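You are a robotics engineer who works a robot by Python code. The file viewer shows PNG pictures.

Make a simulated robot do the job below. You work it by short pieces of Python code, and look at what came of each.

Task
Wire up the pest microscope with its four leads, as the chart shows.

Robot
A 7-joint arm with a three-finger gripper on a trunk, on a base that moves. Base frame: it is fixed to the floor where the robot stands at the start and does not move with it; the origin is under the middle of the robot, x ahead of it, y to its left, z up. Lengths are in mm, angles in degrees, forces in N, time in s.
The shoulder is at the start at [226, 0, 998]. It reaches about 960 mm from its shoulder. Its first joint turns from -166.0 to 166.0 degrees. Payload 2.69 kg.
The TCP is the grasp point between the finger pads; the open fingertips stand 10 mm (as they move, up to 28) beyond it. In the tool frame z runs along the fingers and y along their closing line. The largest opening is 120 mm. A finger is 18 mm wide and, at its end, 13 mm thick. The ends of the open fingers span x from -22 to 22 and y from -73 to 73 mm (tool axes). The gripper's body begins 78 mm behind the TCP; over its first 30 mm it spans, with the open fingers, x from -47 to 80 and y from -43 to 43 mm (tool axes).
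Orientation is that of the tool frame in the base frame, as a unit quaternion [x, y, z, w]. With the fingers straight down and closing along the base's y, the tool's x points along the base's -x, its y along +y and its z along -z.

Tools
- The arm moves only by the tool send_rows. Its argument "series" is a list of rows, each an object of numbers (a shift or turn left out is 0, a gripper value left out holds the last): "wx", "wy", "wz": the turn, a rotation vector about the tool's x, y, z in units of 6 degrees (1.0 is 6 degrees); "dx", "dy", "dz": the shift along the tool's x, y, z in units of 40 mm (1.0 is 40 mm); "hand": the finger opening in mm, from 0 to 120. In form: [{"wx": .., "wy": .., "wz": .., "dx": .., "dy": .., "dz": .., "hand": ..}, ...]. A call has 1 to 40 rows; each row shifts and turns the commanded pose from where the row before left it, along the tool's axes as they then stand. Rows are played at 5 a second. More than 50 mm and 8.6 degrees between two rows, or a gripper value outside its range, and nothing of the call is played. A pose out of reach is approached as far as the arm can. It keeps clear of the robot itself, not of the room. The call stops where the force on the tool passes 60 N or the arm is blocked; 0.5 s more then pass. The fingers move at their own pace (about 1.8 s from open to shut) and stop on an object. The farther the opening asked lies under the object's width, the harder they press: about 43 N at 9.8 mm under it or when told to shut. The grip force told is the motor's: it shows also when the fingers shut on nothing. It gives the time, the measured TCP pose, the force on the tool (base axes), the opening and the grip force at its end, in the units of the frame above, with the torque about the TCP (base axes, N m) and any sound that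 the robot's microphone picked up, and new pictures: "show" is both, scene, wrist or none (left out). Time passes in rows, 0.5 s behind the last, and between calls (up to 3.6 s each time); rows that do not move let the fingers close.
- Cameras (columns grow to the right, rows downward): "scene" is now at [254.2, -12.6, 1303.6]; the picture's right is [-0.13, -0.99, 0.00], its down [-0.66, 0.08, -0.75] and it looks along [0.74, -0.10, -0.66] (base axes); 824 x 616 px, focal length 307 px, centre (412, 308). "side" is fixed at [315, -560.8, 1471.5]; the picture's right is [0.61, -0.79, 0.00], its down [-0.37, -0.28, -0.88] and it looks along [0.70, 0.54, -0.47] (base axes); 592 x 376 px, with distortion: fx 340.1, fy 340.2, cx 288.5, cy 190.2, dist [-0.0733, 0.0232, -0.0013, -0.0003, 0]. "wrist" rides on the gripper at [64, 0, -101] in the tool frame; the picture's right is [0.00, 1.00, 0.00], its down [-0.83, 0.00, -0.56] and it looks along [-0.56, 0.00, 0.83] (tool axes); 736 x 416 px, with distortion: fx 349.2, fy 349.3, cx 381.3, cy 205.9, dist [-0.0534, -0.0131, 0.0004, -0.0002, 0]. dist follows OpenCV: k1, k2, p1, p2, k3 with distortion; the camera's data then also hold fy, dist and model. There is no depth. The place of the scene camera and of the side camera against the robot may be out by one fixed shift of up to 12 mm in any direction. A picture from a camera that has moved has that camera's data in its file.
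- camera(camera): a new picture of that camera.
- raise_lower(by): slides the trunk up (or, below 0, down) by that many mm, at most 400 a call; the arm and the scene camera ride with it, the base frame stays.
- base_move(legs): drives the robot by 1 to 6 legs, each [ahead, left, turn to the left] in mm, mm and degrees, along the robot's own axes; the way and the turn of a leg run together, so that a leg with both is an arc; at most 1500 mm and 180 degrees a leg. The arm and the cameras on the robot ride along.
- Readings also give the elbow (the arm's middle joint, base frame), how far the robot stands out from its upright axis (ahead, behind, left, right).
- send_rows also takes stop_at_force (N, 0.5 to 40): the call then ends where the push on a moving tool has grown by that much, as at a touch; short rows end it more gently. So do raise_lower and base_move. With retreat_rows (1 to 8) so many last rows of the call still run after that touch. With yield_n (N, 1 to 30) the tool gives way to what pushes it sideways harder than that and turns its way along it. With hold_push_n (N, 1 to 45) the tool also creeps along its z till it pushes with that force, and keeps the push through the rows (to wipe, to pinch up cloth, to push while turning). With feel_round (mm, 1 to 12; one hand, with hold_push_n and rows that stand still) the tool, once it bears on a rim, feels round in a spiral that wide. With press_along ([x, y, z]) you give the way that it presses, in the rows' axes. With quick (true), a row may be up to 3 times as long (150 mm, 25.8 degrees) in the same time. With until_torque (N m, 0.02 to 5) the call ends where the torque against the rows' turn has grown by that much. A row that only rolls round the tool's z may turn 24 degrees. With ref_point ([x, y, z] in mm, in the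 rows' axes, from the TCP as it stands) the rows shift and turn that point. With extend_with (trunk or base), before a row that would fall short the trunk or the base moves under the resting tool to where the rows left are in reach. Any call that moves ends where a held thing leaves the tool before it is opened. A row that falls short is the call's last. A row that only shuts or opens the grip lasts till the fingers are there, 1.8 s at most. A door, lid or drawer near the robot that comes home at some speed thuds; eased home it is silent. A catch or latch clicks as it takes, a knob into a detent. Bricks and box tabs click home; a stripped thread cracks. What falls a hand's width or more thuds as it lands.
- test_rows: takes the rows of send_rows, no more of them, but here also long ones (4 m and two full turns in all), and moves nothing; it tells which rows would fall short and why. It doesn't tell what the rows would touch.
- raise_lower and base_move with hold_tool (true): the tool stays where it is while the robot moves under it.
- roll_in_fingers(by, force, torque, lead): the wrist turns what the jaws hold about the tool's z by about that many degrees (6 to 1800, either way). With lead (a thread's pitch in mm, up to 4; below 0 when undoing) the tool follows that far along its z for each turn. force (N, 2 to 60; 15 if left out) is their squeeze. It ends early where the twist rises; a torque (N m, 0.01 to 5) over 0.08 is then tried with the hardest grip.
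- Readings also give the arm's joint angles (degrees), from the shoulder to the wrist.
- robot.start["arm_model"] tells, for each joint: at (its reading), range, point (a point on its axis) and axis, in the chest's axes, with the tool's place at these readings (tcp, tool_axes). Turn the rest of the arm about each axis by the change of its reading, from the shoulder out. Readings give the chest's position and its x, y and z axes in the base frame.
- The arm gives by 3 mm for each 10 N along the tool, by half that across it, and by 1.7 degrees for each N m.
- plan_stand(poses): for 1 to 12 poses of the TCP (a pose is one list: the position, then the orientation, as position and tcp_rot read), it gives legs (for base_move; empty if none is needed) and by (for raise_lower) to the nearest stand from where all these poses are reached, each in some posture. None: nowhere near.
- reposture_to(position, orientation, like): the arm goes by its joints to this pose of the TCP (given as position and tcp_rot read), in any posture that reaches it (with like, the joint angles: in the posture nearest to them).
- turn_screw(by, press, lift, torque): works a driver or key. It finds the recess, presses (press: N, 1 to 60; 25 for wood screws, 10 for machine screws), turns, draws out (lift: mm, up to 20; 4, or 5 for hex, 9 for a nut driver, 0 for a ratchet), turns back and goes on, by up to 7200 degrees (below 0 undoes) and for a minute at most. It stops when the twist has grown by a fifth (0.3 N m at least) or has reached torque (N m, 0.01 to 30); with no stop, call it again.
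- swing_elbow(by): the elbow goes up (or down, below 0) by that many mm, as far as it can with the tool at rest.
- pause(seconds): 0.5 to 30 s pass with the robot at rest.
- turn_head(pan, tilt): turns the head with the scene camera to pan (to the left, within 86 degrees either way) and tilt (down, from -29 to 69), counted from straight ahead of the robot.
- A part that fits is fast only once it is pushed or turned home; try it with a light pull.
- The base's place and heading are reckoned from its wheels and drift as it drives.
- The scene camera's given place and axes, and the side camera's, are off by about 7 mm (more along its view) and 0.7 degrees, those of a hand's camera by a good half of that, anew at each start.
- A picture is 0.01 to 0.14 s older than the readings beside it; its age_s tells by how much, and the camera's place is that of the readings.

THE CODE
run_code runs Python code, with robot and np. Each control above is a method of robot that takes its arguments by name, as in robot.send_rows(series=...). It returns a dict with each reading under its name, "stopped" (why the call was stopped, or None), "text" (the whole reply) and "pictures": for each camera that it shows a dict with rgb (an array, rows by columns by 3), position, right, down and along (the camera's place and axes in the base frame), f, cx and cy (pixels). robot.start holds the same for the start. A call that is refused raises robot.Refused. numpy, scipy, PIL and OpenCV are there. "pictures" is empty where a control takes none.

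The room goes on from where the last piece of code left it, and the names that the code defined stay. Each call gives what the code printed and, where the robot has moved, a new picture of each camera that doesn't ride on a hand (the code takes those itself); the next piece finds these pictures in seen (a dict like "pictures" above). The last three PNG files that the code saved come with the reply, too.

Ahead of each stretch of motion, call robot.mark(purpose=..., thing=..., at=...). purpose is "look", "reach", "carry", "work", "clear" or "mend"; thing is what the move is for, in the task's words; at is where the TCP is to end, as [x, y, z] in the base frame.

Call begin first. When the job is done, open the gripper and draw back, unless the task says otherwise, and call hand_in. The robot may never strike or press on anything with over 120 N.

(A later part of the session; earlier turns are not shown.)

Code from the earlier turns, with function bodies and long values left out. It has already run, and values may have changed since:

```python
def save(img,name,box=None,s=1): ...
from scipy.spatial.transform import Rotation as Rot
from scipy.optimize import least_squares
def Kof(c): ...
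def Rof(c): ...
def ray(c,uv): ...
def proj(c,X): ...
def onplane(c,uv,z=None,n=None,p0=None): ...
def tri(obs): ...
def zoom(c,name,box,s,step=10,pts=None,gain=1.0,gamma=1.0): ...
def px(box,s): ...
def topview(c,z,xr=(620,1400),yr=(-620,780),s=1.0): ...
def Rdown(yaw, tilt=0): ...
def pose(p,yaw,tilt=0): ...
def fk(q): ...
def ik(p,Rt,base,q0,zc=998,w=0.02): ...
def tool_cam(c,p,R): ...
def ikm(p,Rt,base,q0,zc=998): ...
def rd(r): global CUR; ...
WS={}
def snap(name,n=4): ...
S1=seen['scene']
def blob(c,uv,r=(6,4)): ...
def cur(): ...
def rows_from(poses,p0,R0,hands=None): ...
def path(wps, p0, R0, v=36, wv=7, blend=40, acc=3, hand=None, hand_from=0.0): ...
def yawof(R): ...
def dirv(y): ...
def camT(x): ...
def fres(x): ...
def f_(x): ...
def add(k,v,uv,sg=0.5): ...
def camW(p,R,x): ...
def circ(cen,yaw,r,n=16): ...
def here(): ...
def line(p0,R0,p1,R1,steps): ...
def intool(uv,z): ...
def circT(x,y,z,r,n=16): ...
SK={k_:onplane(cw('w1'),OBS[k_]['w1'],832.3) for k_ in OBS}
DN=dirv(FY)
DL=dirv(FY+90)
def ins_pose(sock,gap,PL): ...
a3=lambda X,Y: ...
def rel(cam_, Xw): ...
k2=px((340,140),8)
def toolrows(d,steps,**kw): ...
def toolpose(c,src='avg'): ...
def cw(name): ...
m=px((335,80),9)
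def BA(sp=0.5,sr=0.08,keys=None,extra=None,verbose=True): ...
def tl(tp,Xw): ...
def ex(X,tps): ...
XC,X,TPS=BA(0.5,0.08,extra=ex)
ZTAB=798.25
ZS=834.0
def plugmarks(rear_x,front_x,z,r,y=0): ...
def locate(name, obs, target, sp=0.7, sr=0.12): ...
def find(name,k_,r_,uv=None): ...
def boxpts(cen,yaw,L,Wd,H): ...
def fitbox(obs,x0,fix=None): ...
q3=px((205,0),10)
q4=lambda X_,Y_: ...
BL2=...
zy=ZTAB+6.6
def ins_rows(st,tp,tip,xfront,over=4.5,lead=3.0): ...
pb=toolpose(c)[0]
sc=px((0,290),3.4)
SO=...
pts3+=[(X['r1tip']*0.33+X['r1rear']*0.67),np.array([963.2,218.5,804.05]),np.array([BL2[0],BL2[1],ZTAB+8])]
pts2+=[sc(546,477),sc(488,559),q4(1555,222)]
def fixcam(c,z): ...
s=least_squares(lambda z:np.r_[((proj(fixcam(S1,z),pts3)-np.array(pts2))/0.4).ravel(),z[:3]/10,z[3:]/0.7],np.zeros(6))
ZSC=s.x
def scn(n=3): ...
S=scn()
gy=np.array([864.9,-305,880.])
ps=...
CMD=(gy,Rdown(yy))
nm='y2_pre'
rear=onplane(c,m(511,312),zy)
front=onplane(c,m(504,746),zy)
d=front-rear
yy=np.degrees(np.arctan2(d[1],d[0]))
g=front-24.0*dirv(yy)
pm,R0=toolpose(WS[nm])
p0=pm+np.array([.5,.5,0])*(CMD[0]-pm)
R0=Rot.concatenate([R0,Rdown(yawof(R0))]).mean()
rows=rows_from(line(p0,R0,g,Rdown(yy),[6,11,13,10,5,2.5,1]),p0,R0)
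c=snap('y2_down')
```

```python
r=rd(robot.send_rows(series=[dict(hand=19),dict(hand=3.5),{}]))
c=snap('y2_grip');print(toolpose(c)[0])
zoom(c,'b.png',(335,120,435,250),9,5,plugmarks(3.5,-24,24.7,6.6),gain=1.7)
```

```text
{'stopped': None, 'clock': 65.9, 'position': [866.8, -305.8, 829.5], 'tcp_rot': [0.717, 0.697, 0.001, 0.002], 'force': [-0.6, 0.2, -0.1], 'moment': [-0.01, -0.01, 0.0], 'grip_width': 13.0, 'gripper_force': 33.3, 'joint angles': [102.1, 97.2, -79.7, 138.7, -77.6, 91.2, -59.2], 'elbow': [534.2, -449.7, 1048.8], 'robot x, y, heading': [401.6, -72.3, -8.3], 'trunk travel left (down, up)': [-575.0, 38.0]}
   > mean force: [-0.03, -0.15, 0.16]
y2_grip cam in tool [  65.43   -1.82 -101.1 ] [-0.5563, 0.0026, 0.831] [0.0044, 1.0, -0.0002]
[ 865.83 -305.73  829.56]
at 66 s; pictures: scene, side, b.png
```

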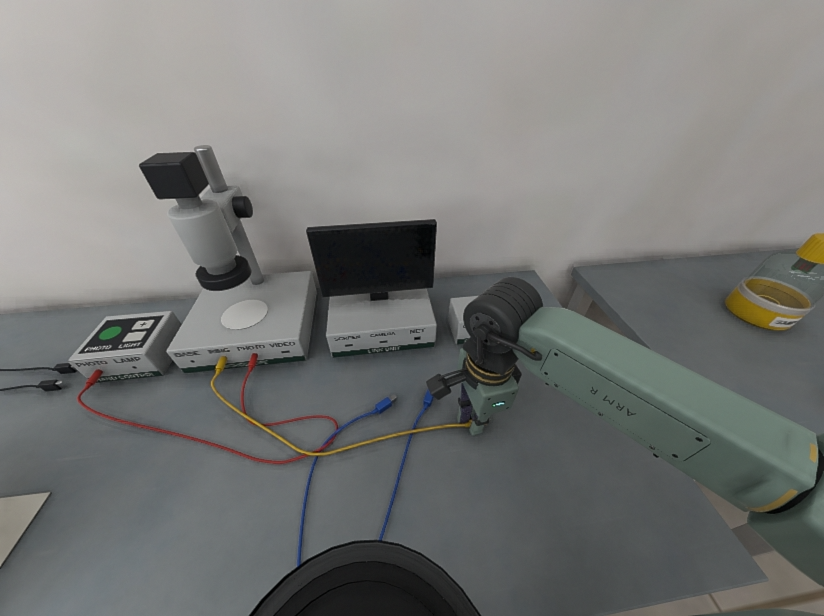

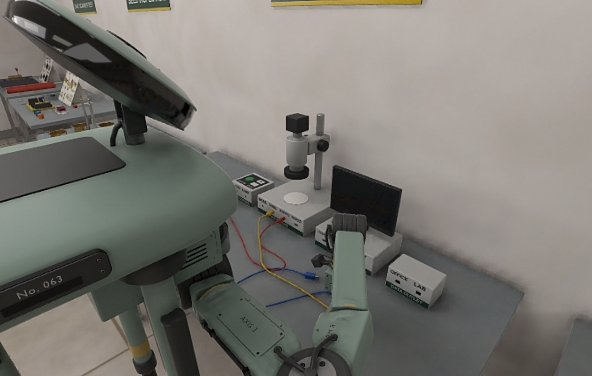

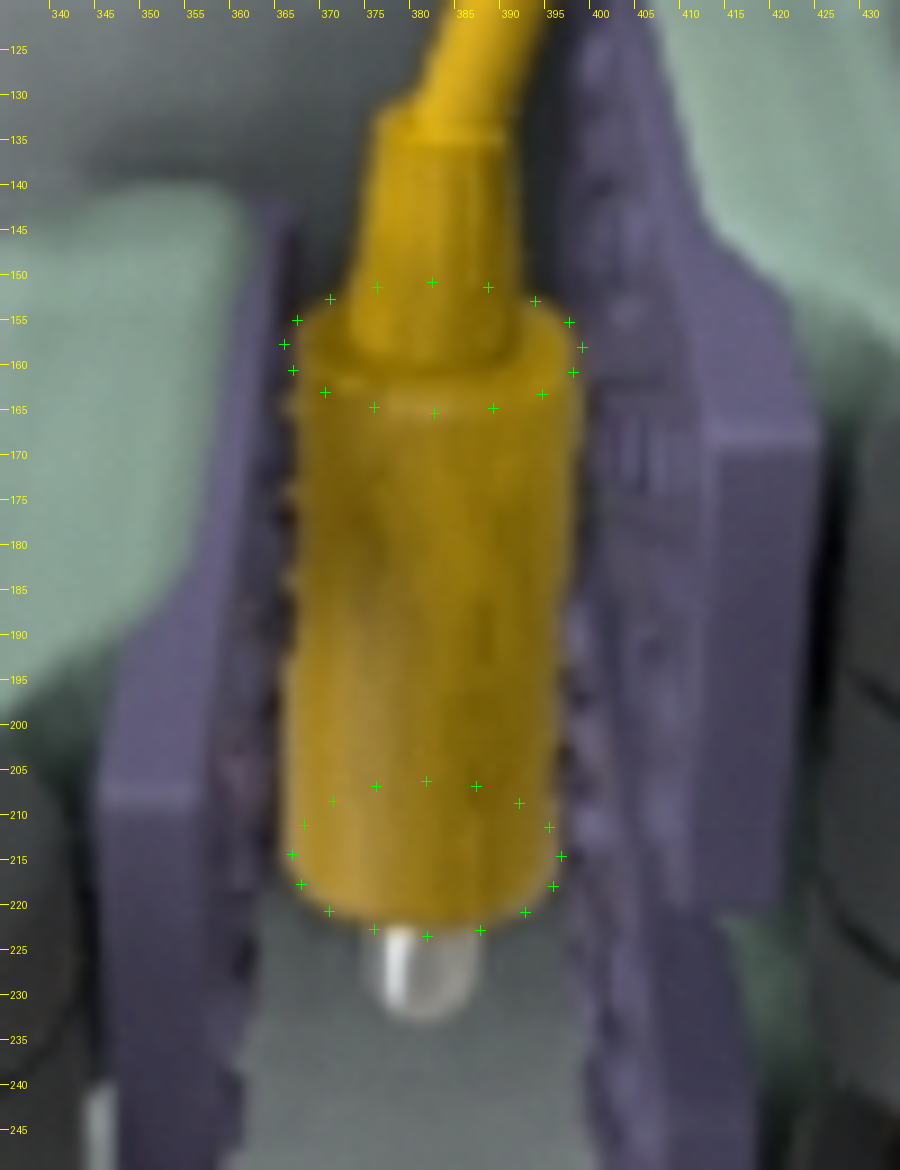

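```python
PL=dict(tip=np.array([-33.3,-0.4,24.8]),yaw=-0.8)
p0=np.array([866.2,-305.6,829.6]);R0=Rdown(-91.7)
pg,Rg=ins_pose(SK['hc_lamp'],12,PL)
rows,ps=path([(p0+[8,45,85],Rdown(-84)),((900,-70,945),Rdown(-40)),((955,160,935),Rdown(-8)),(pg-45*DN+[0,0,22],Rg),(pg-22*DN,Rg),(pg,Rg)],p0,R0,v=34,wv=7,blend=[45,100,80,25,12],acc=3)
print(len(rows),robot.test_rows(series=rows)['text'])
robot.mark(purpose='carry',thing='yellow lead, second plug, to hand control LAMP',at=pg.tolist())
r=rd(robot.send_rows(series=rows+[{}]));CMD=(pg,Rg)
nm='y2_ins0';c=snap(nm);print(pg,toolpose(c)[0],yawof(toolpose(c)[1]));save(c['rgb'],'a.png',None,2)
zoom(c,'b.png',(340,140,425,290),8,10,np.vstack([proj(cw(nm),SK['hc_lamp']),plugmarks(3.5,-24,24.7,6.6)]),gain=1.5)
```

```text
26 every row is in reach
{'stopped': None, 'clock': 71.5, 'position': [1088.3, 280.3, 857.9], 'tcp_rot': [0.062, 0.998, -0.003, 0.0], 'force': [0.1, 0.4, 0.3], 'moment': [0.01, 0.0, -0.03], 'grip_width': 13.0, 'gripper_force': 33.3, 'joint angles': [-9.2, 102.6, -91.2, 76.6, -77.4, 92.0, -95.4], 'elbow': [976.2, -62.5, 1077.4], 'robot x, y, heading': [401.6, -72.3, -8.3], 'trunk travel left (down, up)': [-575.0, 38.0]}
y2_ins0 cam in tool [  64.91   -1.06 -102.62] [-0.5535, 0.0043, 0.8328] [0.0041, 1.0, -0.0025]
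[1088.22  279.04  858.8 ] [1088.29  279.82  858.62] -7.132910204933666
at 72 s; pictures: scene, side, a.png, b.png
```

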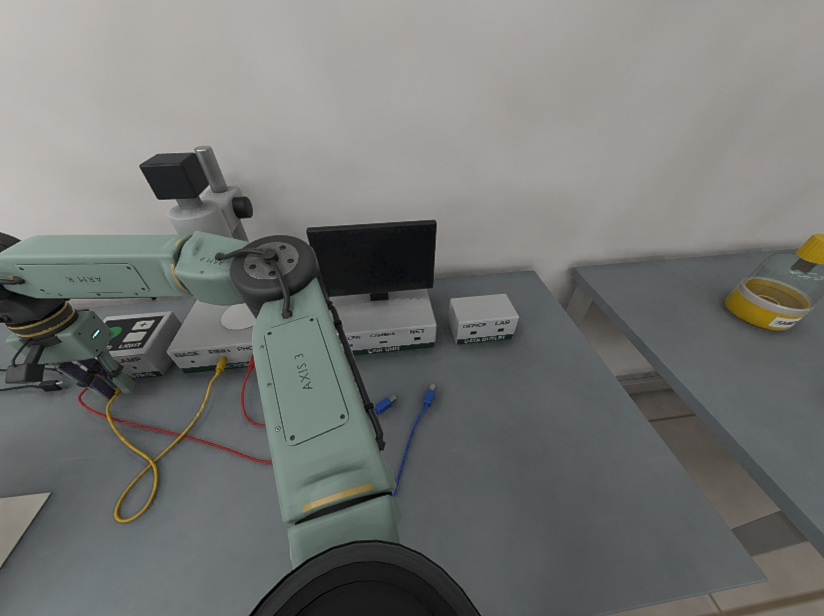

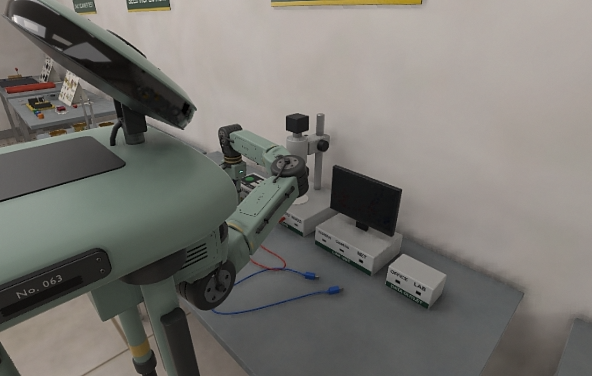

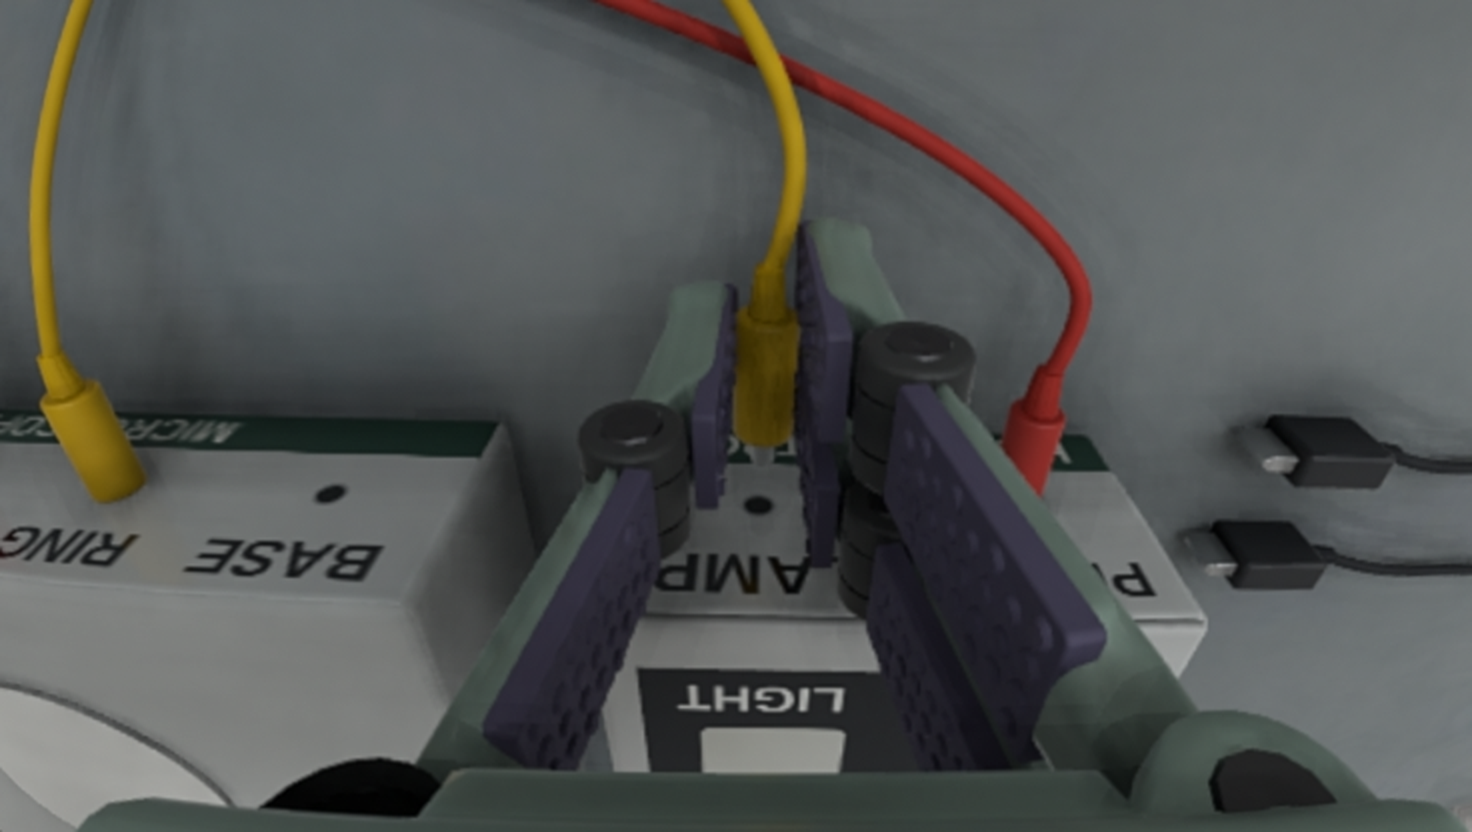

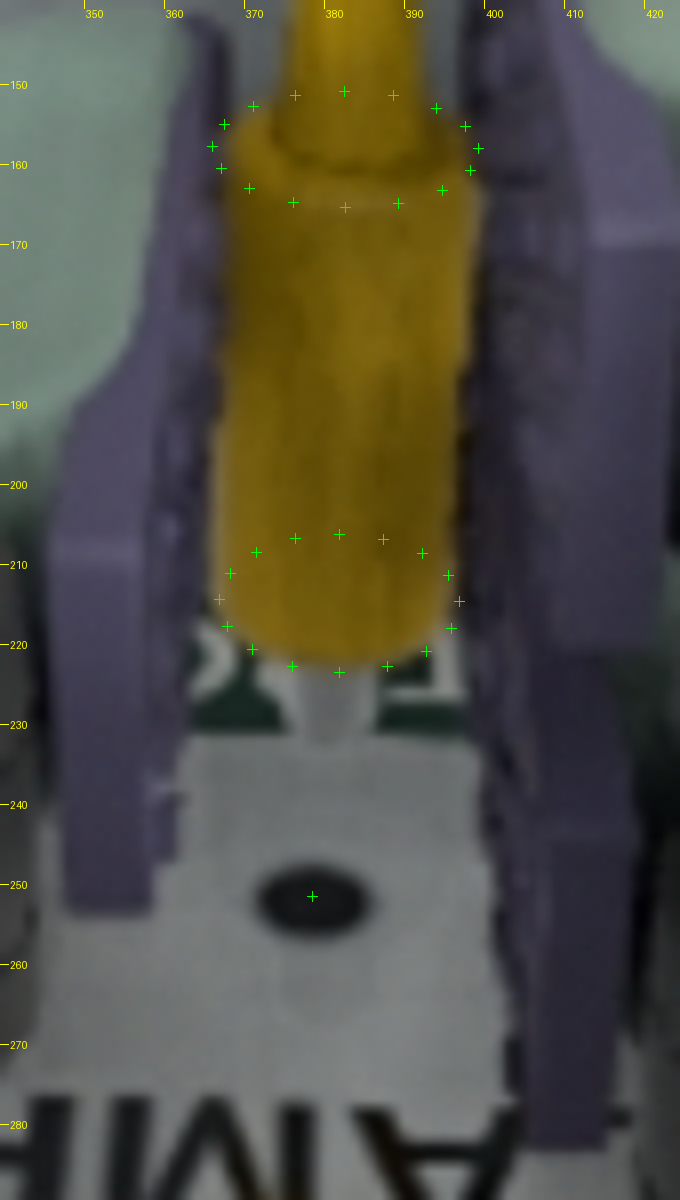

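```python
obs={'hc_lamp':(find(nm,'hc_lamp',(11,8)),.3),'m_base':(find(nm,'m_base',(11,8)),.3)}
st,tp=locate(nm,obs,'hc_lamp');print('socket in tool',st)
tip=intool(k2(326,734),24.8);print(tip)
rows,trav=ins_rows(st,tp,tip,-23.9)
robot.mark(purpose='work',thing='yellow lead, second plug, into hand control LAMP',at=(tp[0]+trav*DN).tolist())
pa=tp[0]
r=rd(robot.send_rows(series=rows,stop_at_force=20))
nm='y2_ins1';c=snap(nm);pb=toolpose(c)[0];print(pb,'moved',(pb-pa)@DN,(pb-pa)@DL,(pb-pa)[2])
obs={'m_base':(find(nm,'m_base',(11,8)),.3)}
_,tp=locate(nm,obs,'m_base');print(tl(tp,SK['hc_lamp']))
zoom(c,'b.png',(345,140,420,270),8,5,plugmarks(3.5,-24,24.7,6.6),gain=1.7)
```

```text
hc_lamp [378.6 251.6] [378.72 252.33]
m_base [165.  245.7] [164.83 246.61]
dpose [-0.23 -0.01 -0.29  0.03  0.01 -0.02] dsock [ 0.03 -0.02] cost 0.4
socket in tool [-45.58  -1.32  24.28]
[-33.35  -0.68  24.8 ]
gap 12.2 offset [ 0.01 -0.43 -0.5 ] depth 9.4
{'stopped': None, 'clock': 74.1, 'position': [1110.3, 276.5, 857.5], 'tcp_rot': [0.062, 0.998, -0.003, -0.005], 'force': [-10.6, -1.9, 1.5], 'moment': [-0.06, 0.19, -0.1], 'grip_width': 13.0, 'gripper_force': 33.3, 'joint angles': [-10.2, 102.0, -91.7, 71.5, -77.6, 92.8, -99.5], 'elbow': [974.1, -59.6, 1071.4], 'robot x, y, heading': [401.6, -72.3, -8.3], 'trunk travel left (down, up)': [-575.0, 38.0]}
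   > heard: snap
y2_ins1 cam in tool [  65.75   -0.09 -101.87] [-0.5564, 0.001, 0.8308] [0.0054, 0.9999, 0.0024]
[1110.09  276.33  857.96] moved 22.302165808407604 -0.3260844536441906 -0.36735463500110654
m_base [150.1 208.6] [150.   209.04]
dpose [-0.13  0.05 -0.12  0.01  0.   -0.01] dsock [-0.01] cost 0.1
[-23.62  -0.61  23.63]
at 74 s; pictures: scene, side, b.png
```

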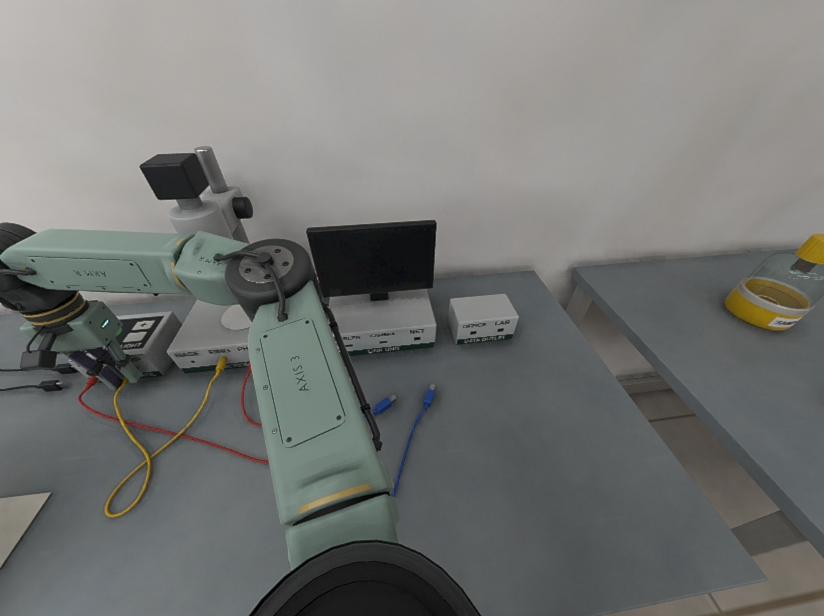

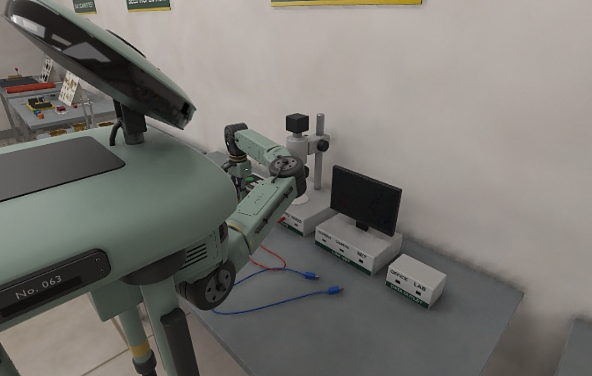

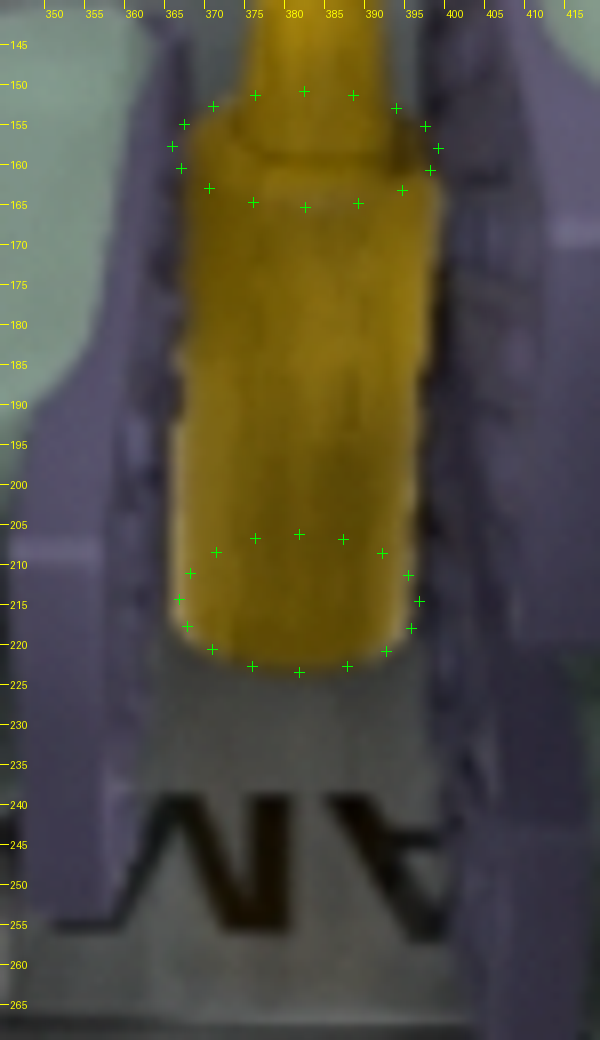

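```python
robot.mark(purpose='work',thing='yellow lead, second plug: light pull',at=(pb-1*DN).tolist())
r=rd(robot.send_rows(series=toolrows([5.5,0,0],[2,2,1.5])+[{},{}]))
nm='y2_pull';c=snap(nm);find(nm,'m_base',(11,8))
S=scn()
zoom(WS['y1_pre'],'a.png',(580,0,660,110),11,10,gain=1.7,gamma=.8)
topview(S,ZTAB+16,(860,1000),(-290,-110),8).save('b.png')
zoom(WS['y2_pre'],'c.png',(500,0,610,55),12,10,gain=1.7,gamma=.8)
```

```text
{'stopped': None, 'clock': 75.1, 'position': [1110.1, 276.5, 857.2], 'tcp_rot': [0.062, 0.998, -0.002, 0.0], 'force': [3.4, -0.2, 0.5], 'moment': [0.03, -0.03, 0.03], 'grip_width': 13.0, 'gripper_force': 33.2, 'joint angles': [-9.9, 102.2, -91.7, 72.4, -77.9, 92.4, -98.8], 'elbow': [980.1, -60.0, 1074.9], 'robot x, y, heading': [401.7, -72.3, -8.3], 'trunk travel left (down, up)': [-575.0, 38.0]}
   > mean force: [1.73, -0.33, -0.36]
y2_pull cam in tool [  66.2    -1.11 -101.71] [-0.5552, 0.0021, 0.8317] [0.0045, 0.9999, 0.0005]
m_base [150.5 210. ] [149.72 209.92]
at 75 s; pictures: scene, side, a.png, b.png, c.png
```

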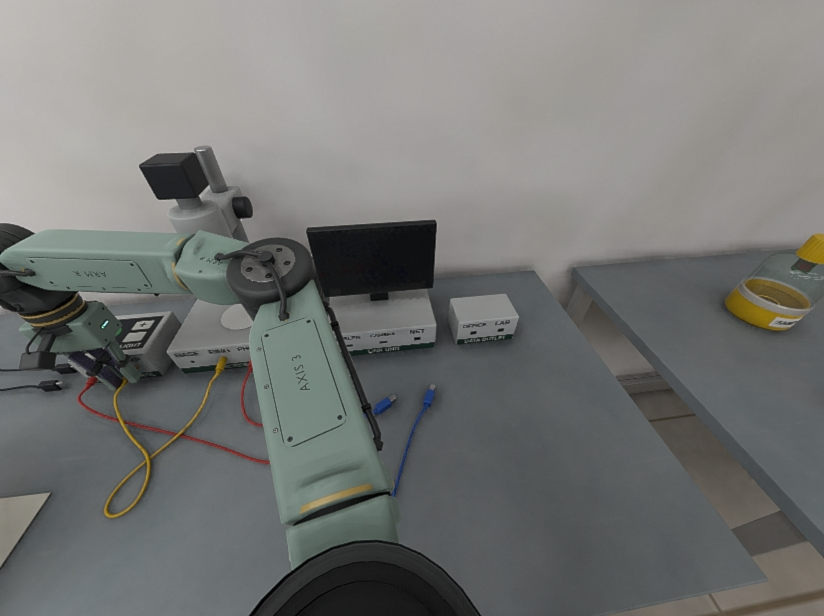

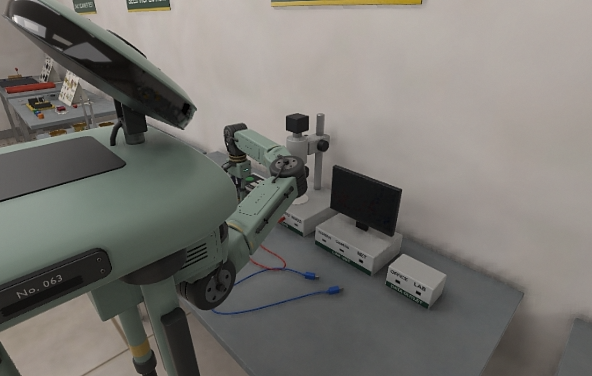

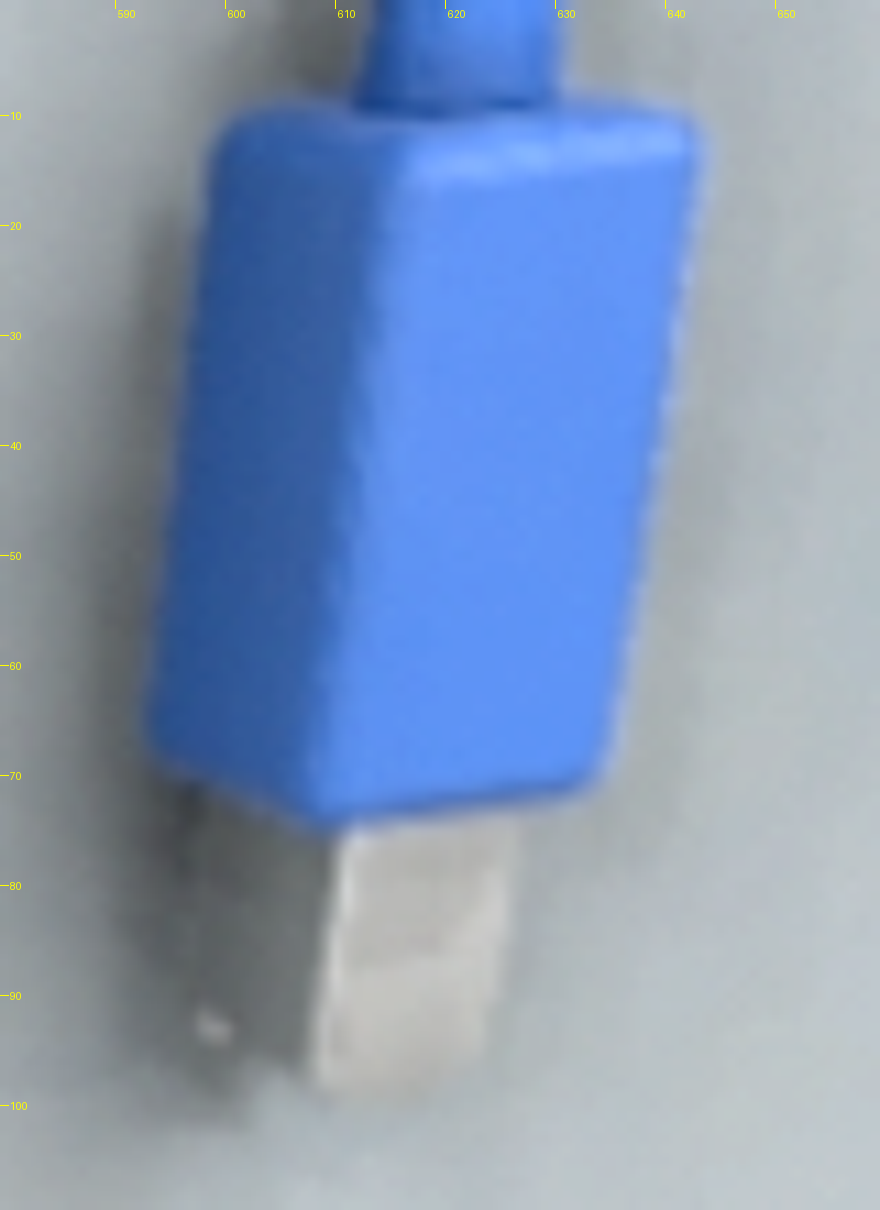

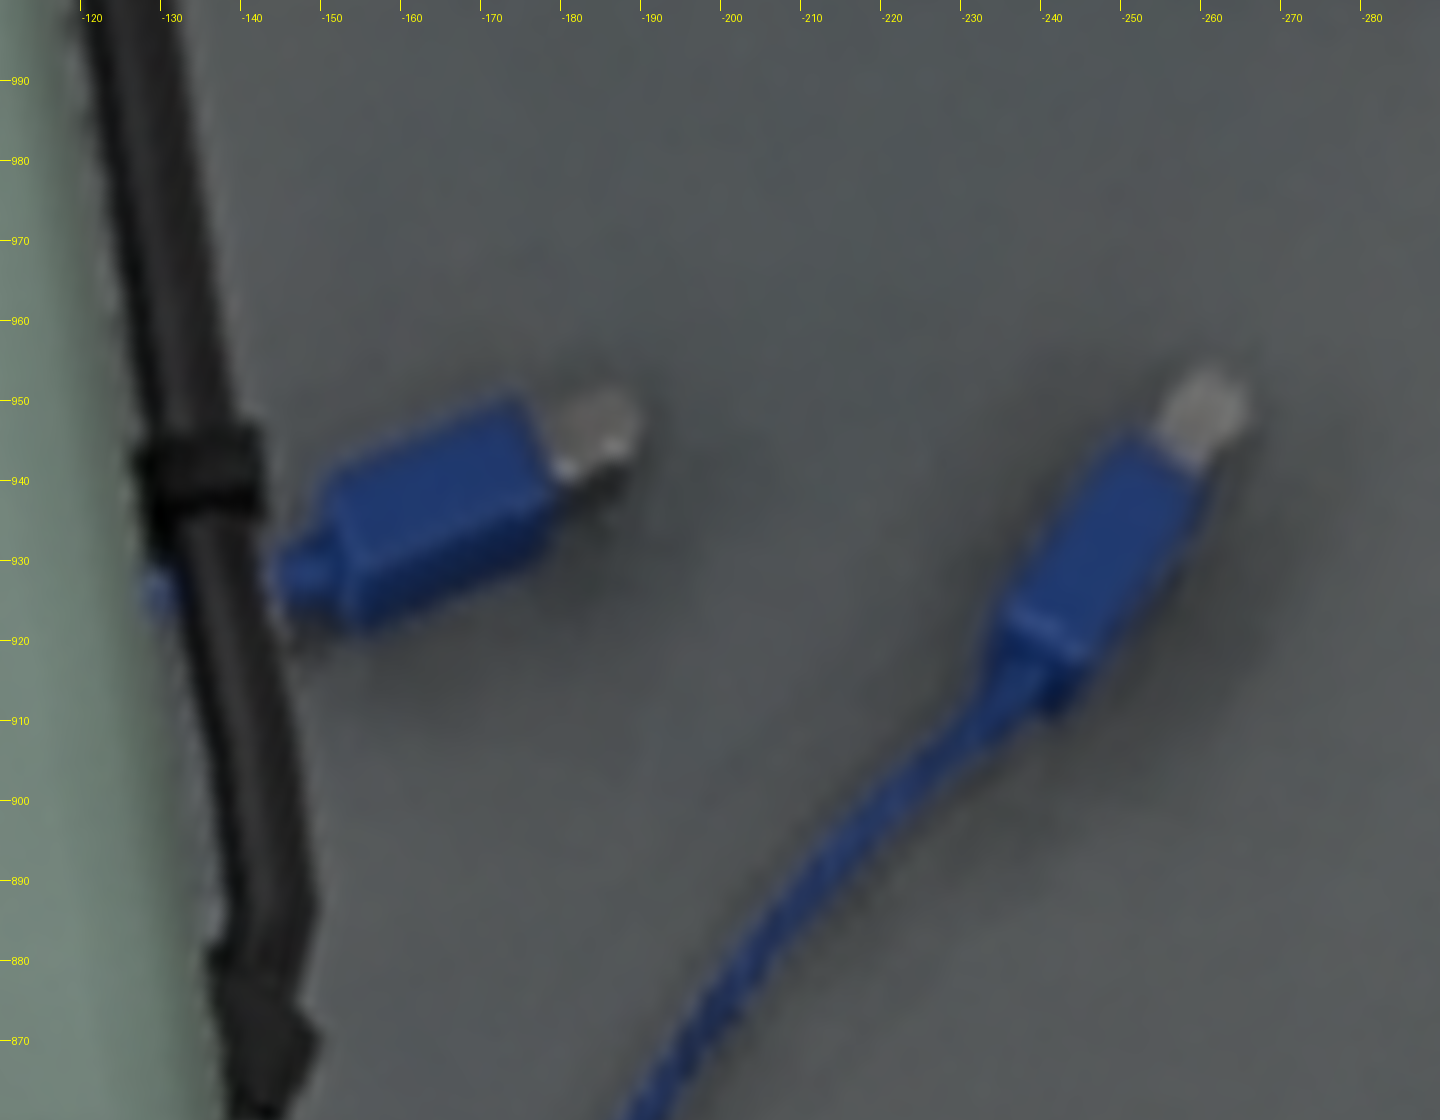

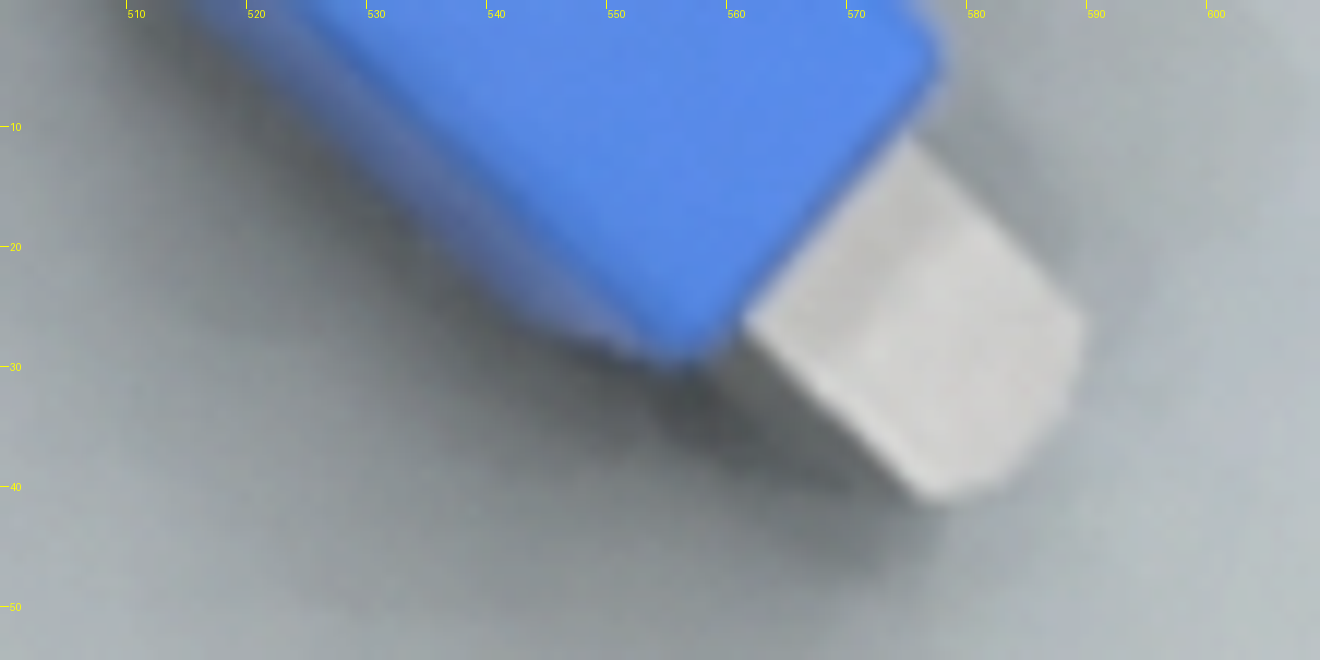

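```python
q5=px((580,0),11);q6=px((500,0),12)
BL2=fitbox([(cw('y1_pre'),dict(rrb=q5(218,112),rrt=q5(405,160),rlt=q5(712,118),frb=q5(137,755),frt=q5(315,835),flt=q5(603,792)))],[933,-248,-35,27,13,16])
BL2=fitbox([(cw('y1_pre'),dict(rrb=q5(218,112),rrt=q5(405,160),rlt=q5(712,118),frb=q5(137,755),frt=q5(315,835),flt=q5(603,792))),
 (cw('w1'),dict(rrt=q3(212,172),rlt=q3(342,228),frt=q3(138,435),flt=q3(265,488),rlb=q3(388,215),flb=q3(312,465))),
 (cw('y2_pre'),dict(frt=q6(690,385),flt=q6(950,62)))],[933,-248,-35,27,13,16])
for zt in(ZTAB+13.5,):
    a_,b_,c_=[onplane(cw('y2_pre'),q6(*p),zt) for p in[(742,320),(910,133),(925,500)]];print('metal width',np.linalg.norm(a_-b_),np.linalg.norm(a_-c_))
```

```text
box [ 934.72 -249.26  -36.33   27.17   13.01   14.89] maxres 0.8
box [ 934.45 -249.1   -36.01   26.96   13.11   14.65] maxres 1.3
metal width 8.206119527204253 10.686631618350038
at 75 s; pictures: none, as the robot has not moved
```

```python
yb=BL2[2];cb=np.array([BL2[0],BL2[1],0]);gb=cb-1.5*dirv(yb)-8*dirv(yb+90);gb[2]=878
p0=np.array([1109.0,276.5,857.8]);R0=Rdown(-7.2)
rows,ps=path([(p0-14*DN+[0,0,65],R0),((gb[0]+12,gb[1]+45,925),Rdown(yb+3)),(gb,Rdown(yb))],p0,R0,v=44,wv=7.5,blend=[35,40],hand=38,hand_from=0.3)
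print(len(rows),robot.test_rows(series=rows)['text'])
robot.mark(purpose='clear',thing='yellow lead, second plug',at=ps[3][0].tolist())
r=rd(robot.send_rows(series=[dict(hand=22),dict(hand=31)]))
robot.mark(purpose='reach',thing='blue lead, first plug',at=gb.tolist())
r=rd(robot.send_rows(series=rows+[{}]));CMD=(gb,Rdown(yb))
c=snap('b2_pre');print(gb,toolpose(c)[0]);save(c['rgb'],'a.png',None,2)
B=boxpts(np.array([BL2[0],BL2[1],ZTAB+7.5]),yb,27,13,15)
zoom(c,'b.png',(350,85,450,200),10,5,proj(cw('b2_pre'),list(B.values())),gain=1.7)
```

```text
18 every row is in reach
{'stopped': None, 'clock': 76.2, 'position': [1108.6, 275.9, 857.4], 'tcp_rot': [0.062, 0.998, -0.001, 0.0], 'force': [-0.3, -0.4, 0.1], 'moment': [0.02, -0.03, -0.02], 'grip_width': 31.7, 'gripper_force': 0.3, 'joint angles': [-9.9, 102.2, -91.7, 72.6, -77.9, 92.3, -98.6], 'elbow': [978.3, -58.1, 1072.4], 'robot x, y, heading': [401.6, -72.3, -8.3], 'trunk travel left (down, up)': [-575.0, 38.0]}
   > mean force: [0.77, -0.28, -0.22]
{'stopped': None, 'clock': 80.1, 'position': [926.7, -251.8, 877.7], 'tcp_rot': [0.31, 0.951, 0.0, 0.002], 'force': [0.4, 0.0, 0.7], 'moment': [0.03, -0.03, 0.03], 'grip_width': 38.3, 'gripper_force': 0.0, 'joint angles': [85.3, 96.5, -71.8, 132.6, -72.9, 98.6, -102.5], 'elbow': [637.8, -460.8, 1048.8], 'robot x, y, heading': [401.6, -72.3, -8.3], 'trunk travel left (down, up)': [-575.0, 38.0]}
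b2_pre cam in tool [  65.32   -1.76 -102.15] [-0.5547, 0.0036, 0.832] [0.0027, 1.0, -0.0025]
[ 928.53 -254.69  878.  ] [ 926.11 -252.46  878.23]
at 80 s; pictures: scene, side, a.png, b.png
```

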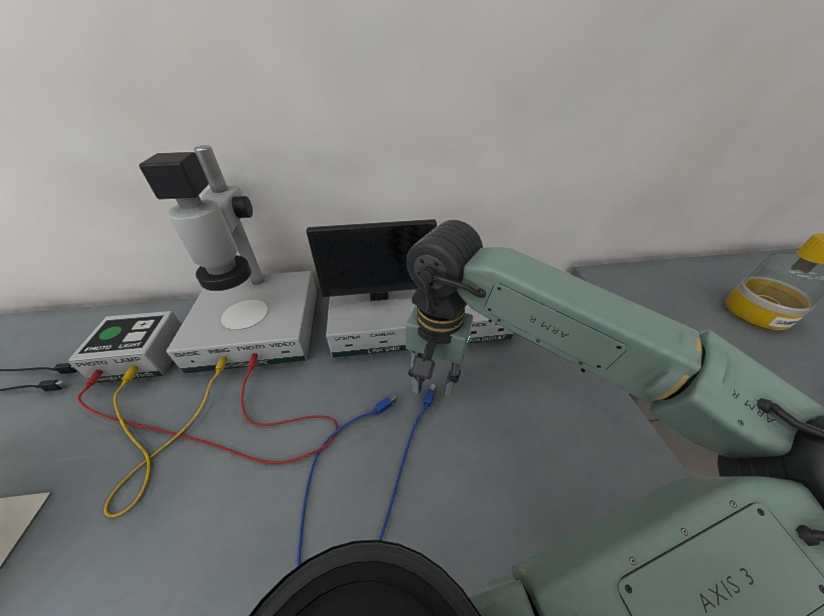

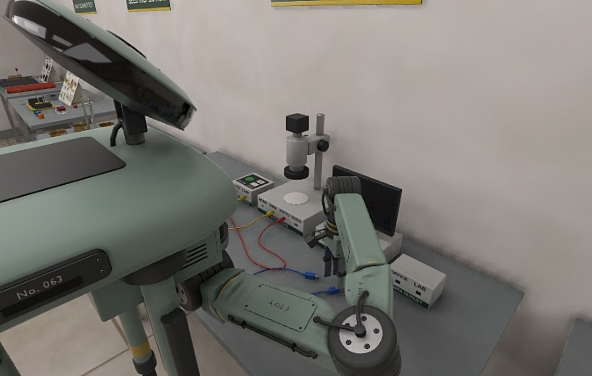

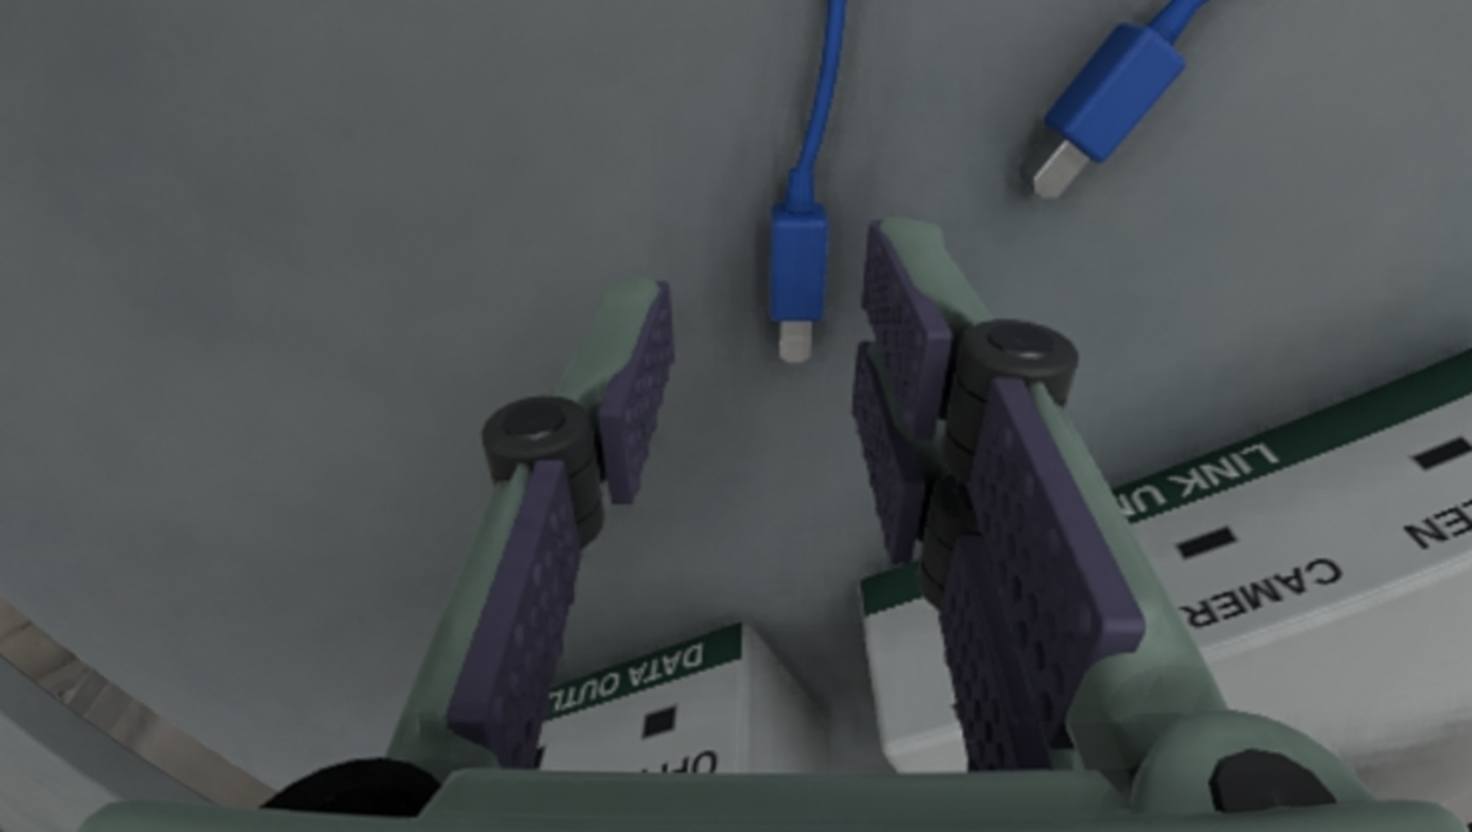

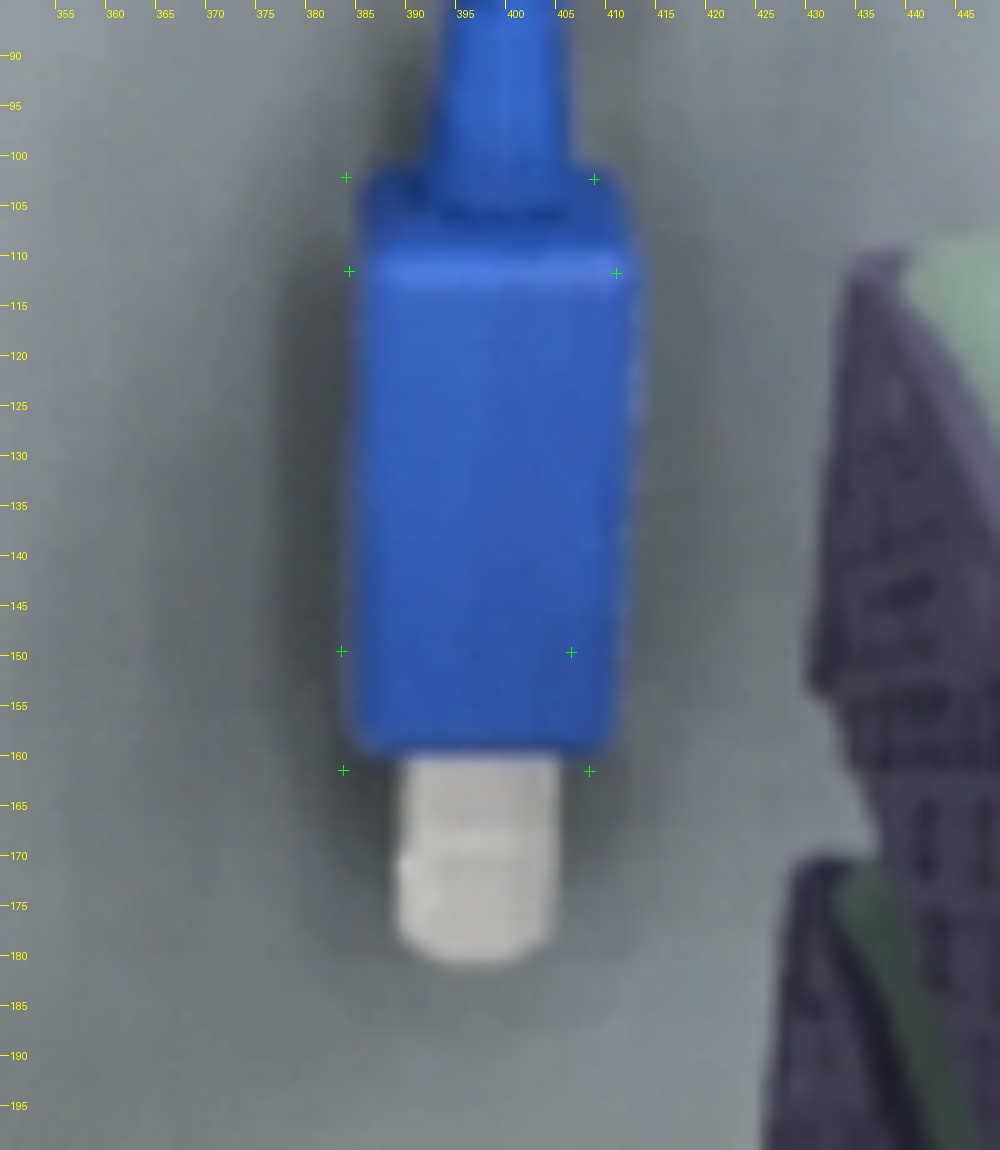

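```python
nm='b2_pre';q7=px((350,85),10)
for k_,r_ in (('o_office',(12,11)),('l_camera',(19,11))):
    u=find(nm,k_,r_);add(k_,nm,u,.3)
BL2=fitbox([(cw(nm),dict(rrt=q7(360,268),rlt=q7(642,268),frt=q7(350,757),flt=q7(613,757)))],BL2,fix=(26.6,13.2,15))
BL1=fitbox([(cw(nm),dict(rlt=(592.5,31),flt=(550,81),frb=(521.5,61),rrb=(559,11)))],[937,-164,-66],fix=(26.6,13.2,15))
yb=BL2[2];cb=np.array([BL2[0],BL2[1],0]);Rb=Rdown(yb);lat=dirv(yb+90)
def flick(cb,yb,side,half_t,opening,prof,back=2.0):
    # side=+1: the pad on the left pushes the plug to the right.  prof: (pad past the plug's face, tip height)
    lat=dirv(yb+90)
    return [(cb-back*dirv(yb)+side*lat*(half_t-opening/2-x)+[0,0,828.6+z],Rdown(yb)) for x,z in prof]
prof=[(-4.5,5.5),(-1,7),(3,8.8),(7,10.6),(11,12.4),(15,14.2),(19,16),(22,17.5),(24,19)]
fl=flick(cb,yb,+1,6.6,38.3,prof)
pm,R0=toolpose(WS[nm]);p0=pm+np.array([.5,.5,0])*(CMD[0]-pm);R0=Rot.concatenate([R0,Rdown(yawof(R0))]).mean()
down=line(p0,R0,*fl[0],[6,11,12,9,4,2])
robot.mark(purpose='reach',thing='blue lead, first plug',at=fl[0][0].tolist())
r=rd(robot.send_rows(series=rows_from(down,p0,R0)))
c=snap('b2_low');print(fl[0][0],toolpose(c)[0]);zoom(c,'b.png',(320,100,470,250),7,10,gain=1.7)
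```

```text
o_office [326.3 361.4] [329.27 360.6 ]
l_camera [600.6 271.7] [602.66 270.93]
box [ 934.51 -248.12  -36.12] maxres 0.7
box [ 942.1  -164.    -66.94] maxres 1.4
{'stopped': None, 'clock': 81.8, 'position': [927.6, -254.5, 834.8], 'tcp_rot': [0.31, 0.951, 0.0, 0.003], 'force': [0.1, 0.4, -0.6], 'moment': [0.04, 0.03, 0.01], 'grip_width': 38.3, 'gripper_force': 0.0, 'joint angles': [85.7, 93.8, -78.8, 134.5, -79.7, 95.2, -102.4], 'elbow': [637.5, -464.3, 1029.5], 'robot x, y, heading': [401.6, -72.3, -8.3], 'trunk travel left (down, up)': [-575.0, 38.0]}
b2_low cam in tool [  65.74    1.33 -100.87] [-0.5553, 0.0, 0.8317] [0.0015, 1.0, 0.0011]
[ 928.15 -253.45  834.1 ] [ 927.66 -253.99  834.71]
at 82 s; pictures: scene, side, b.png
```

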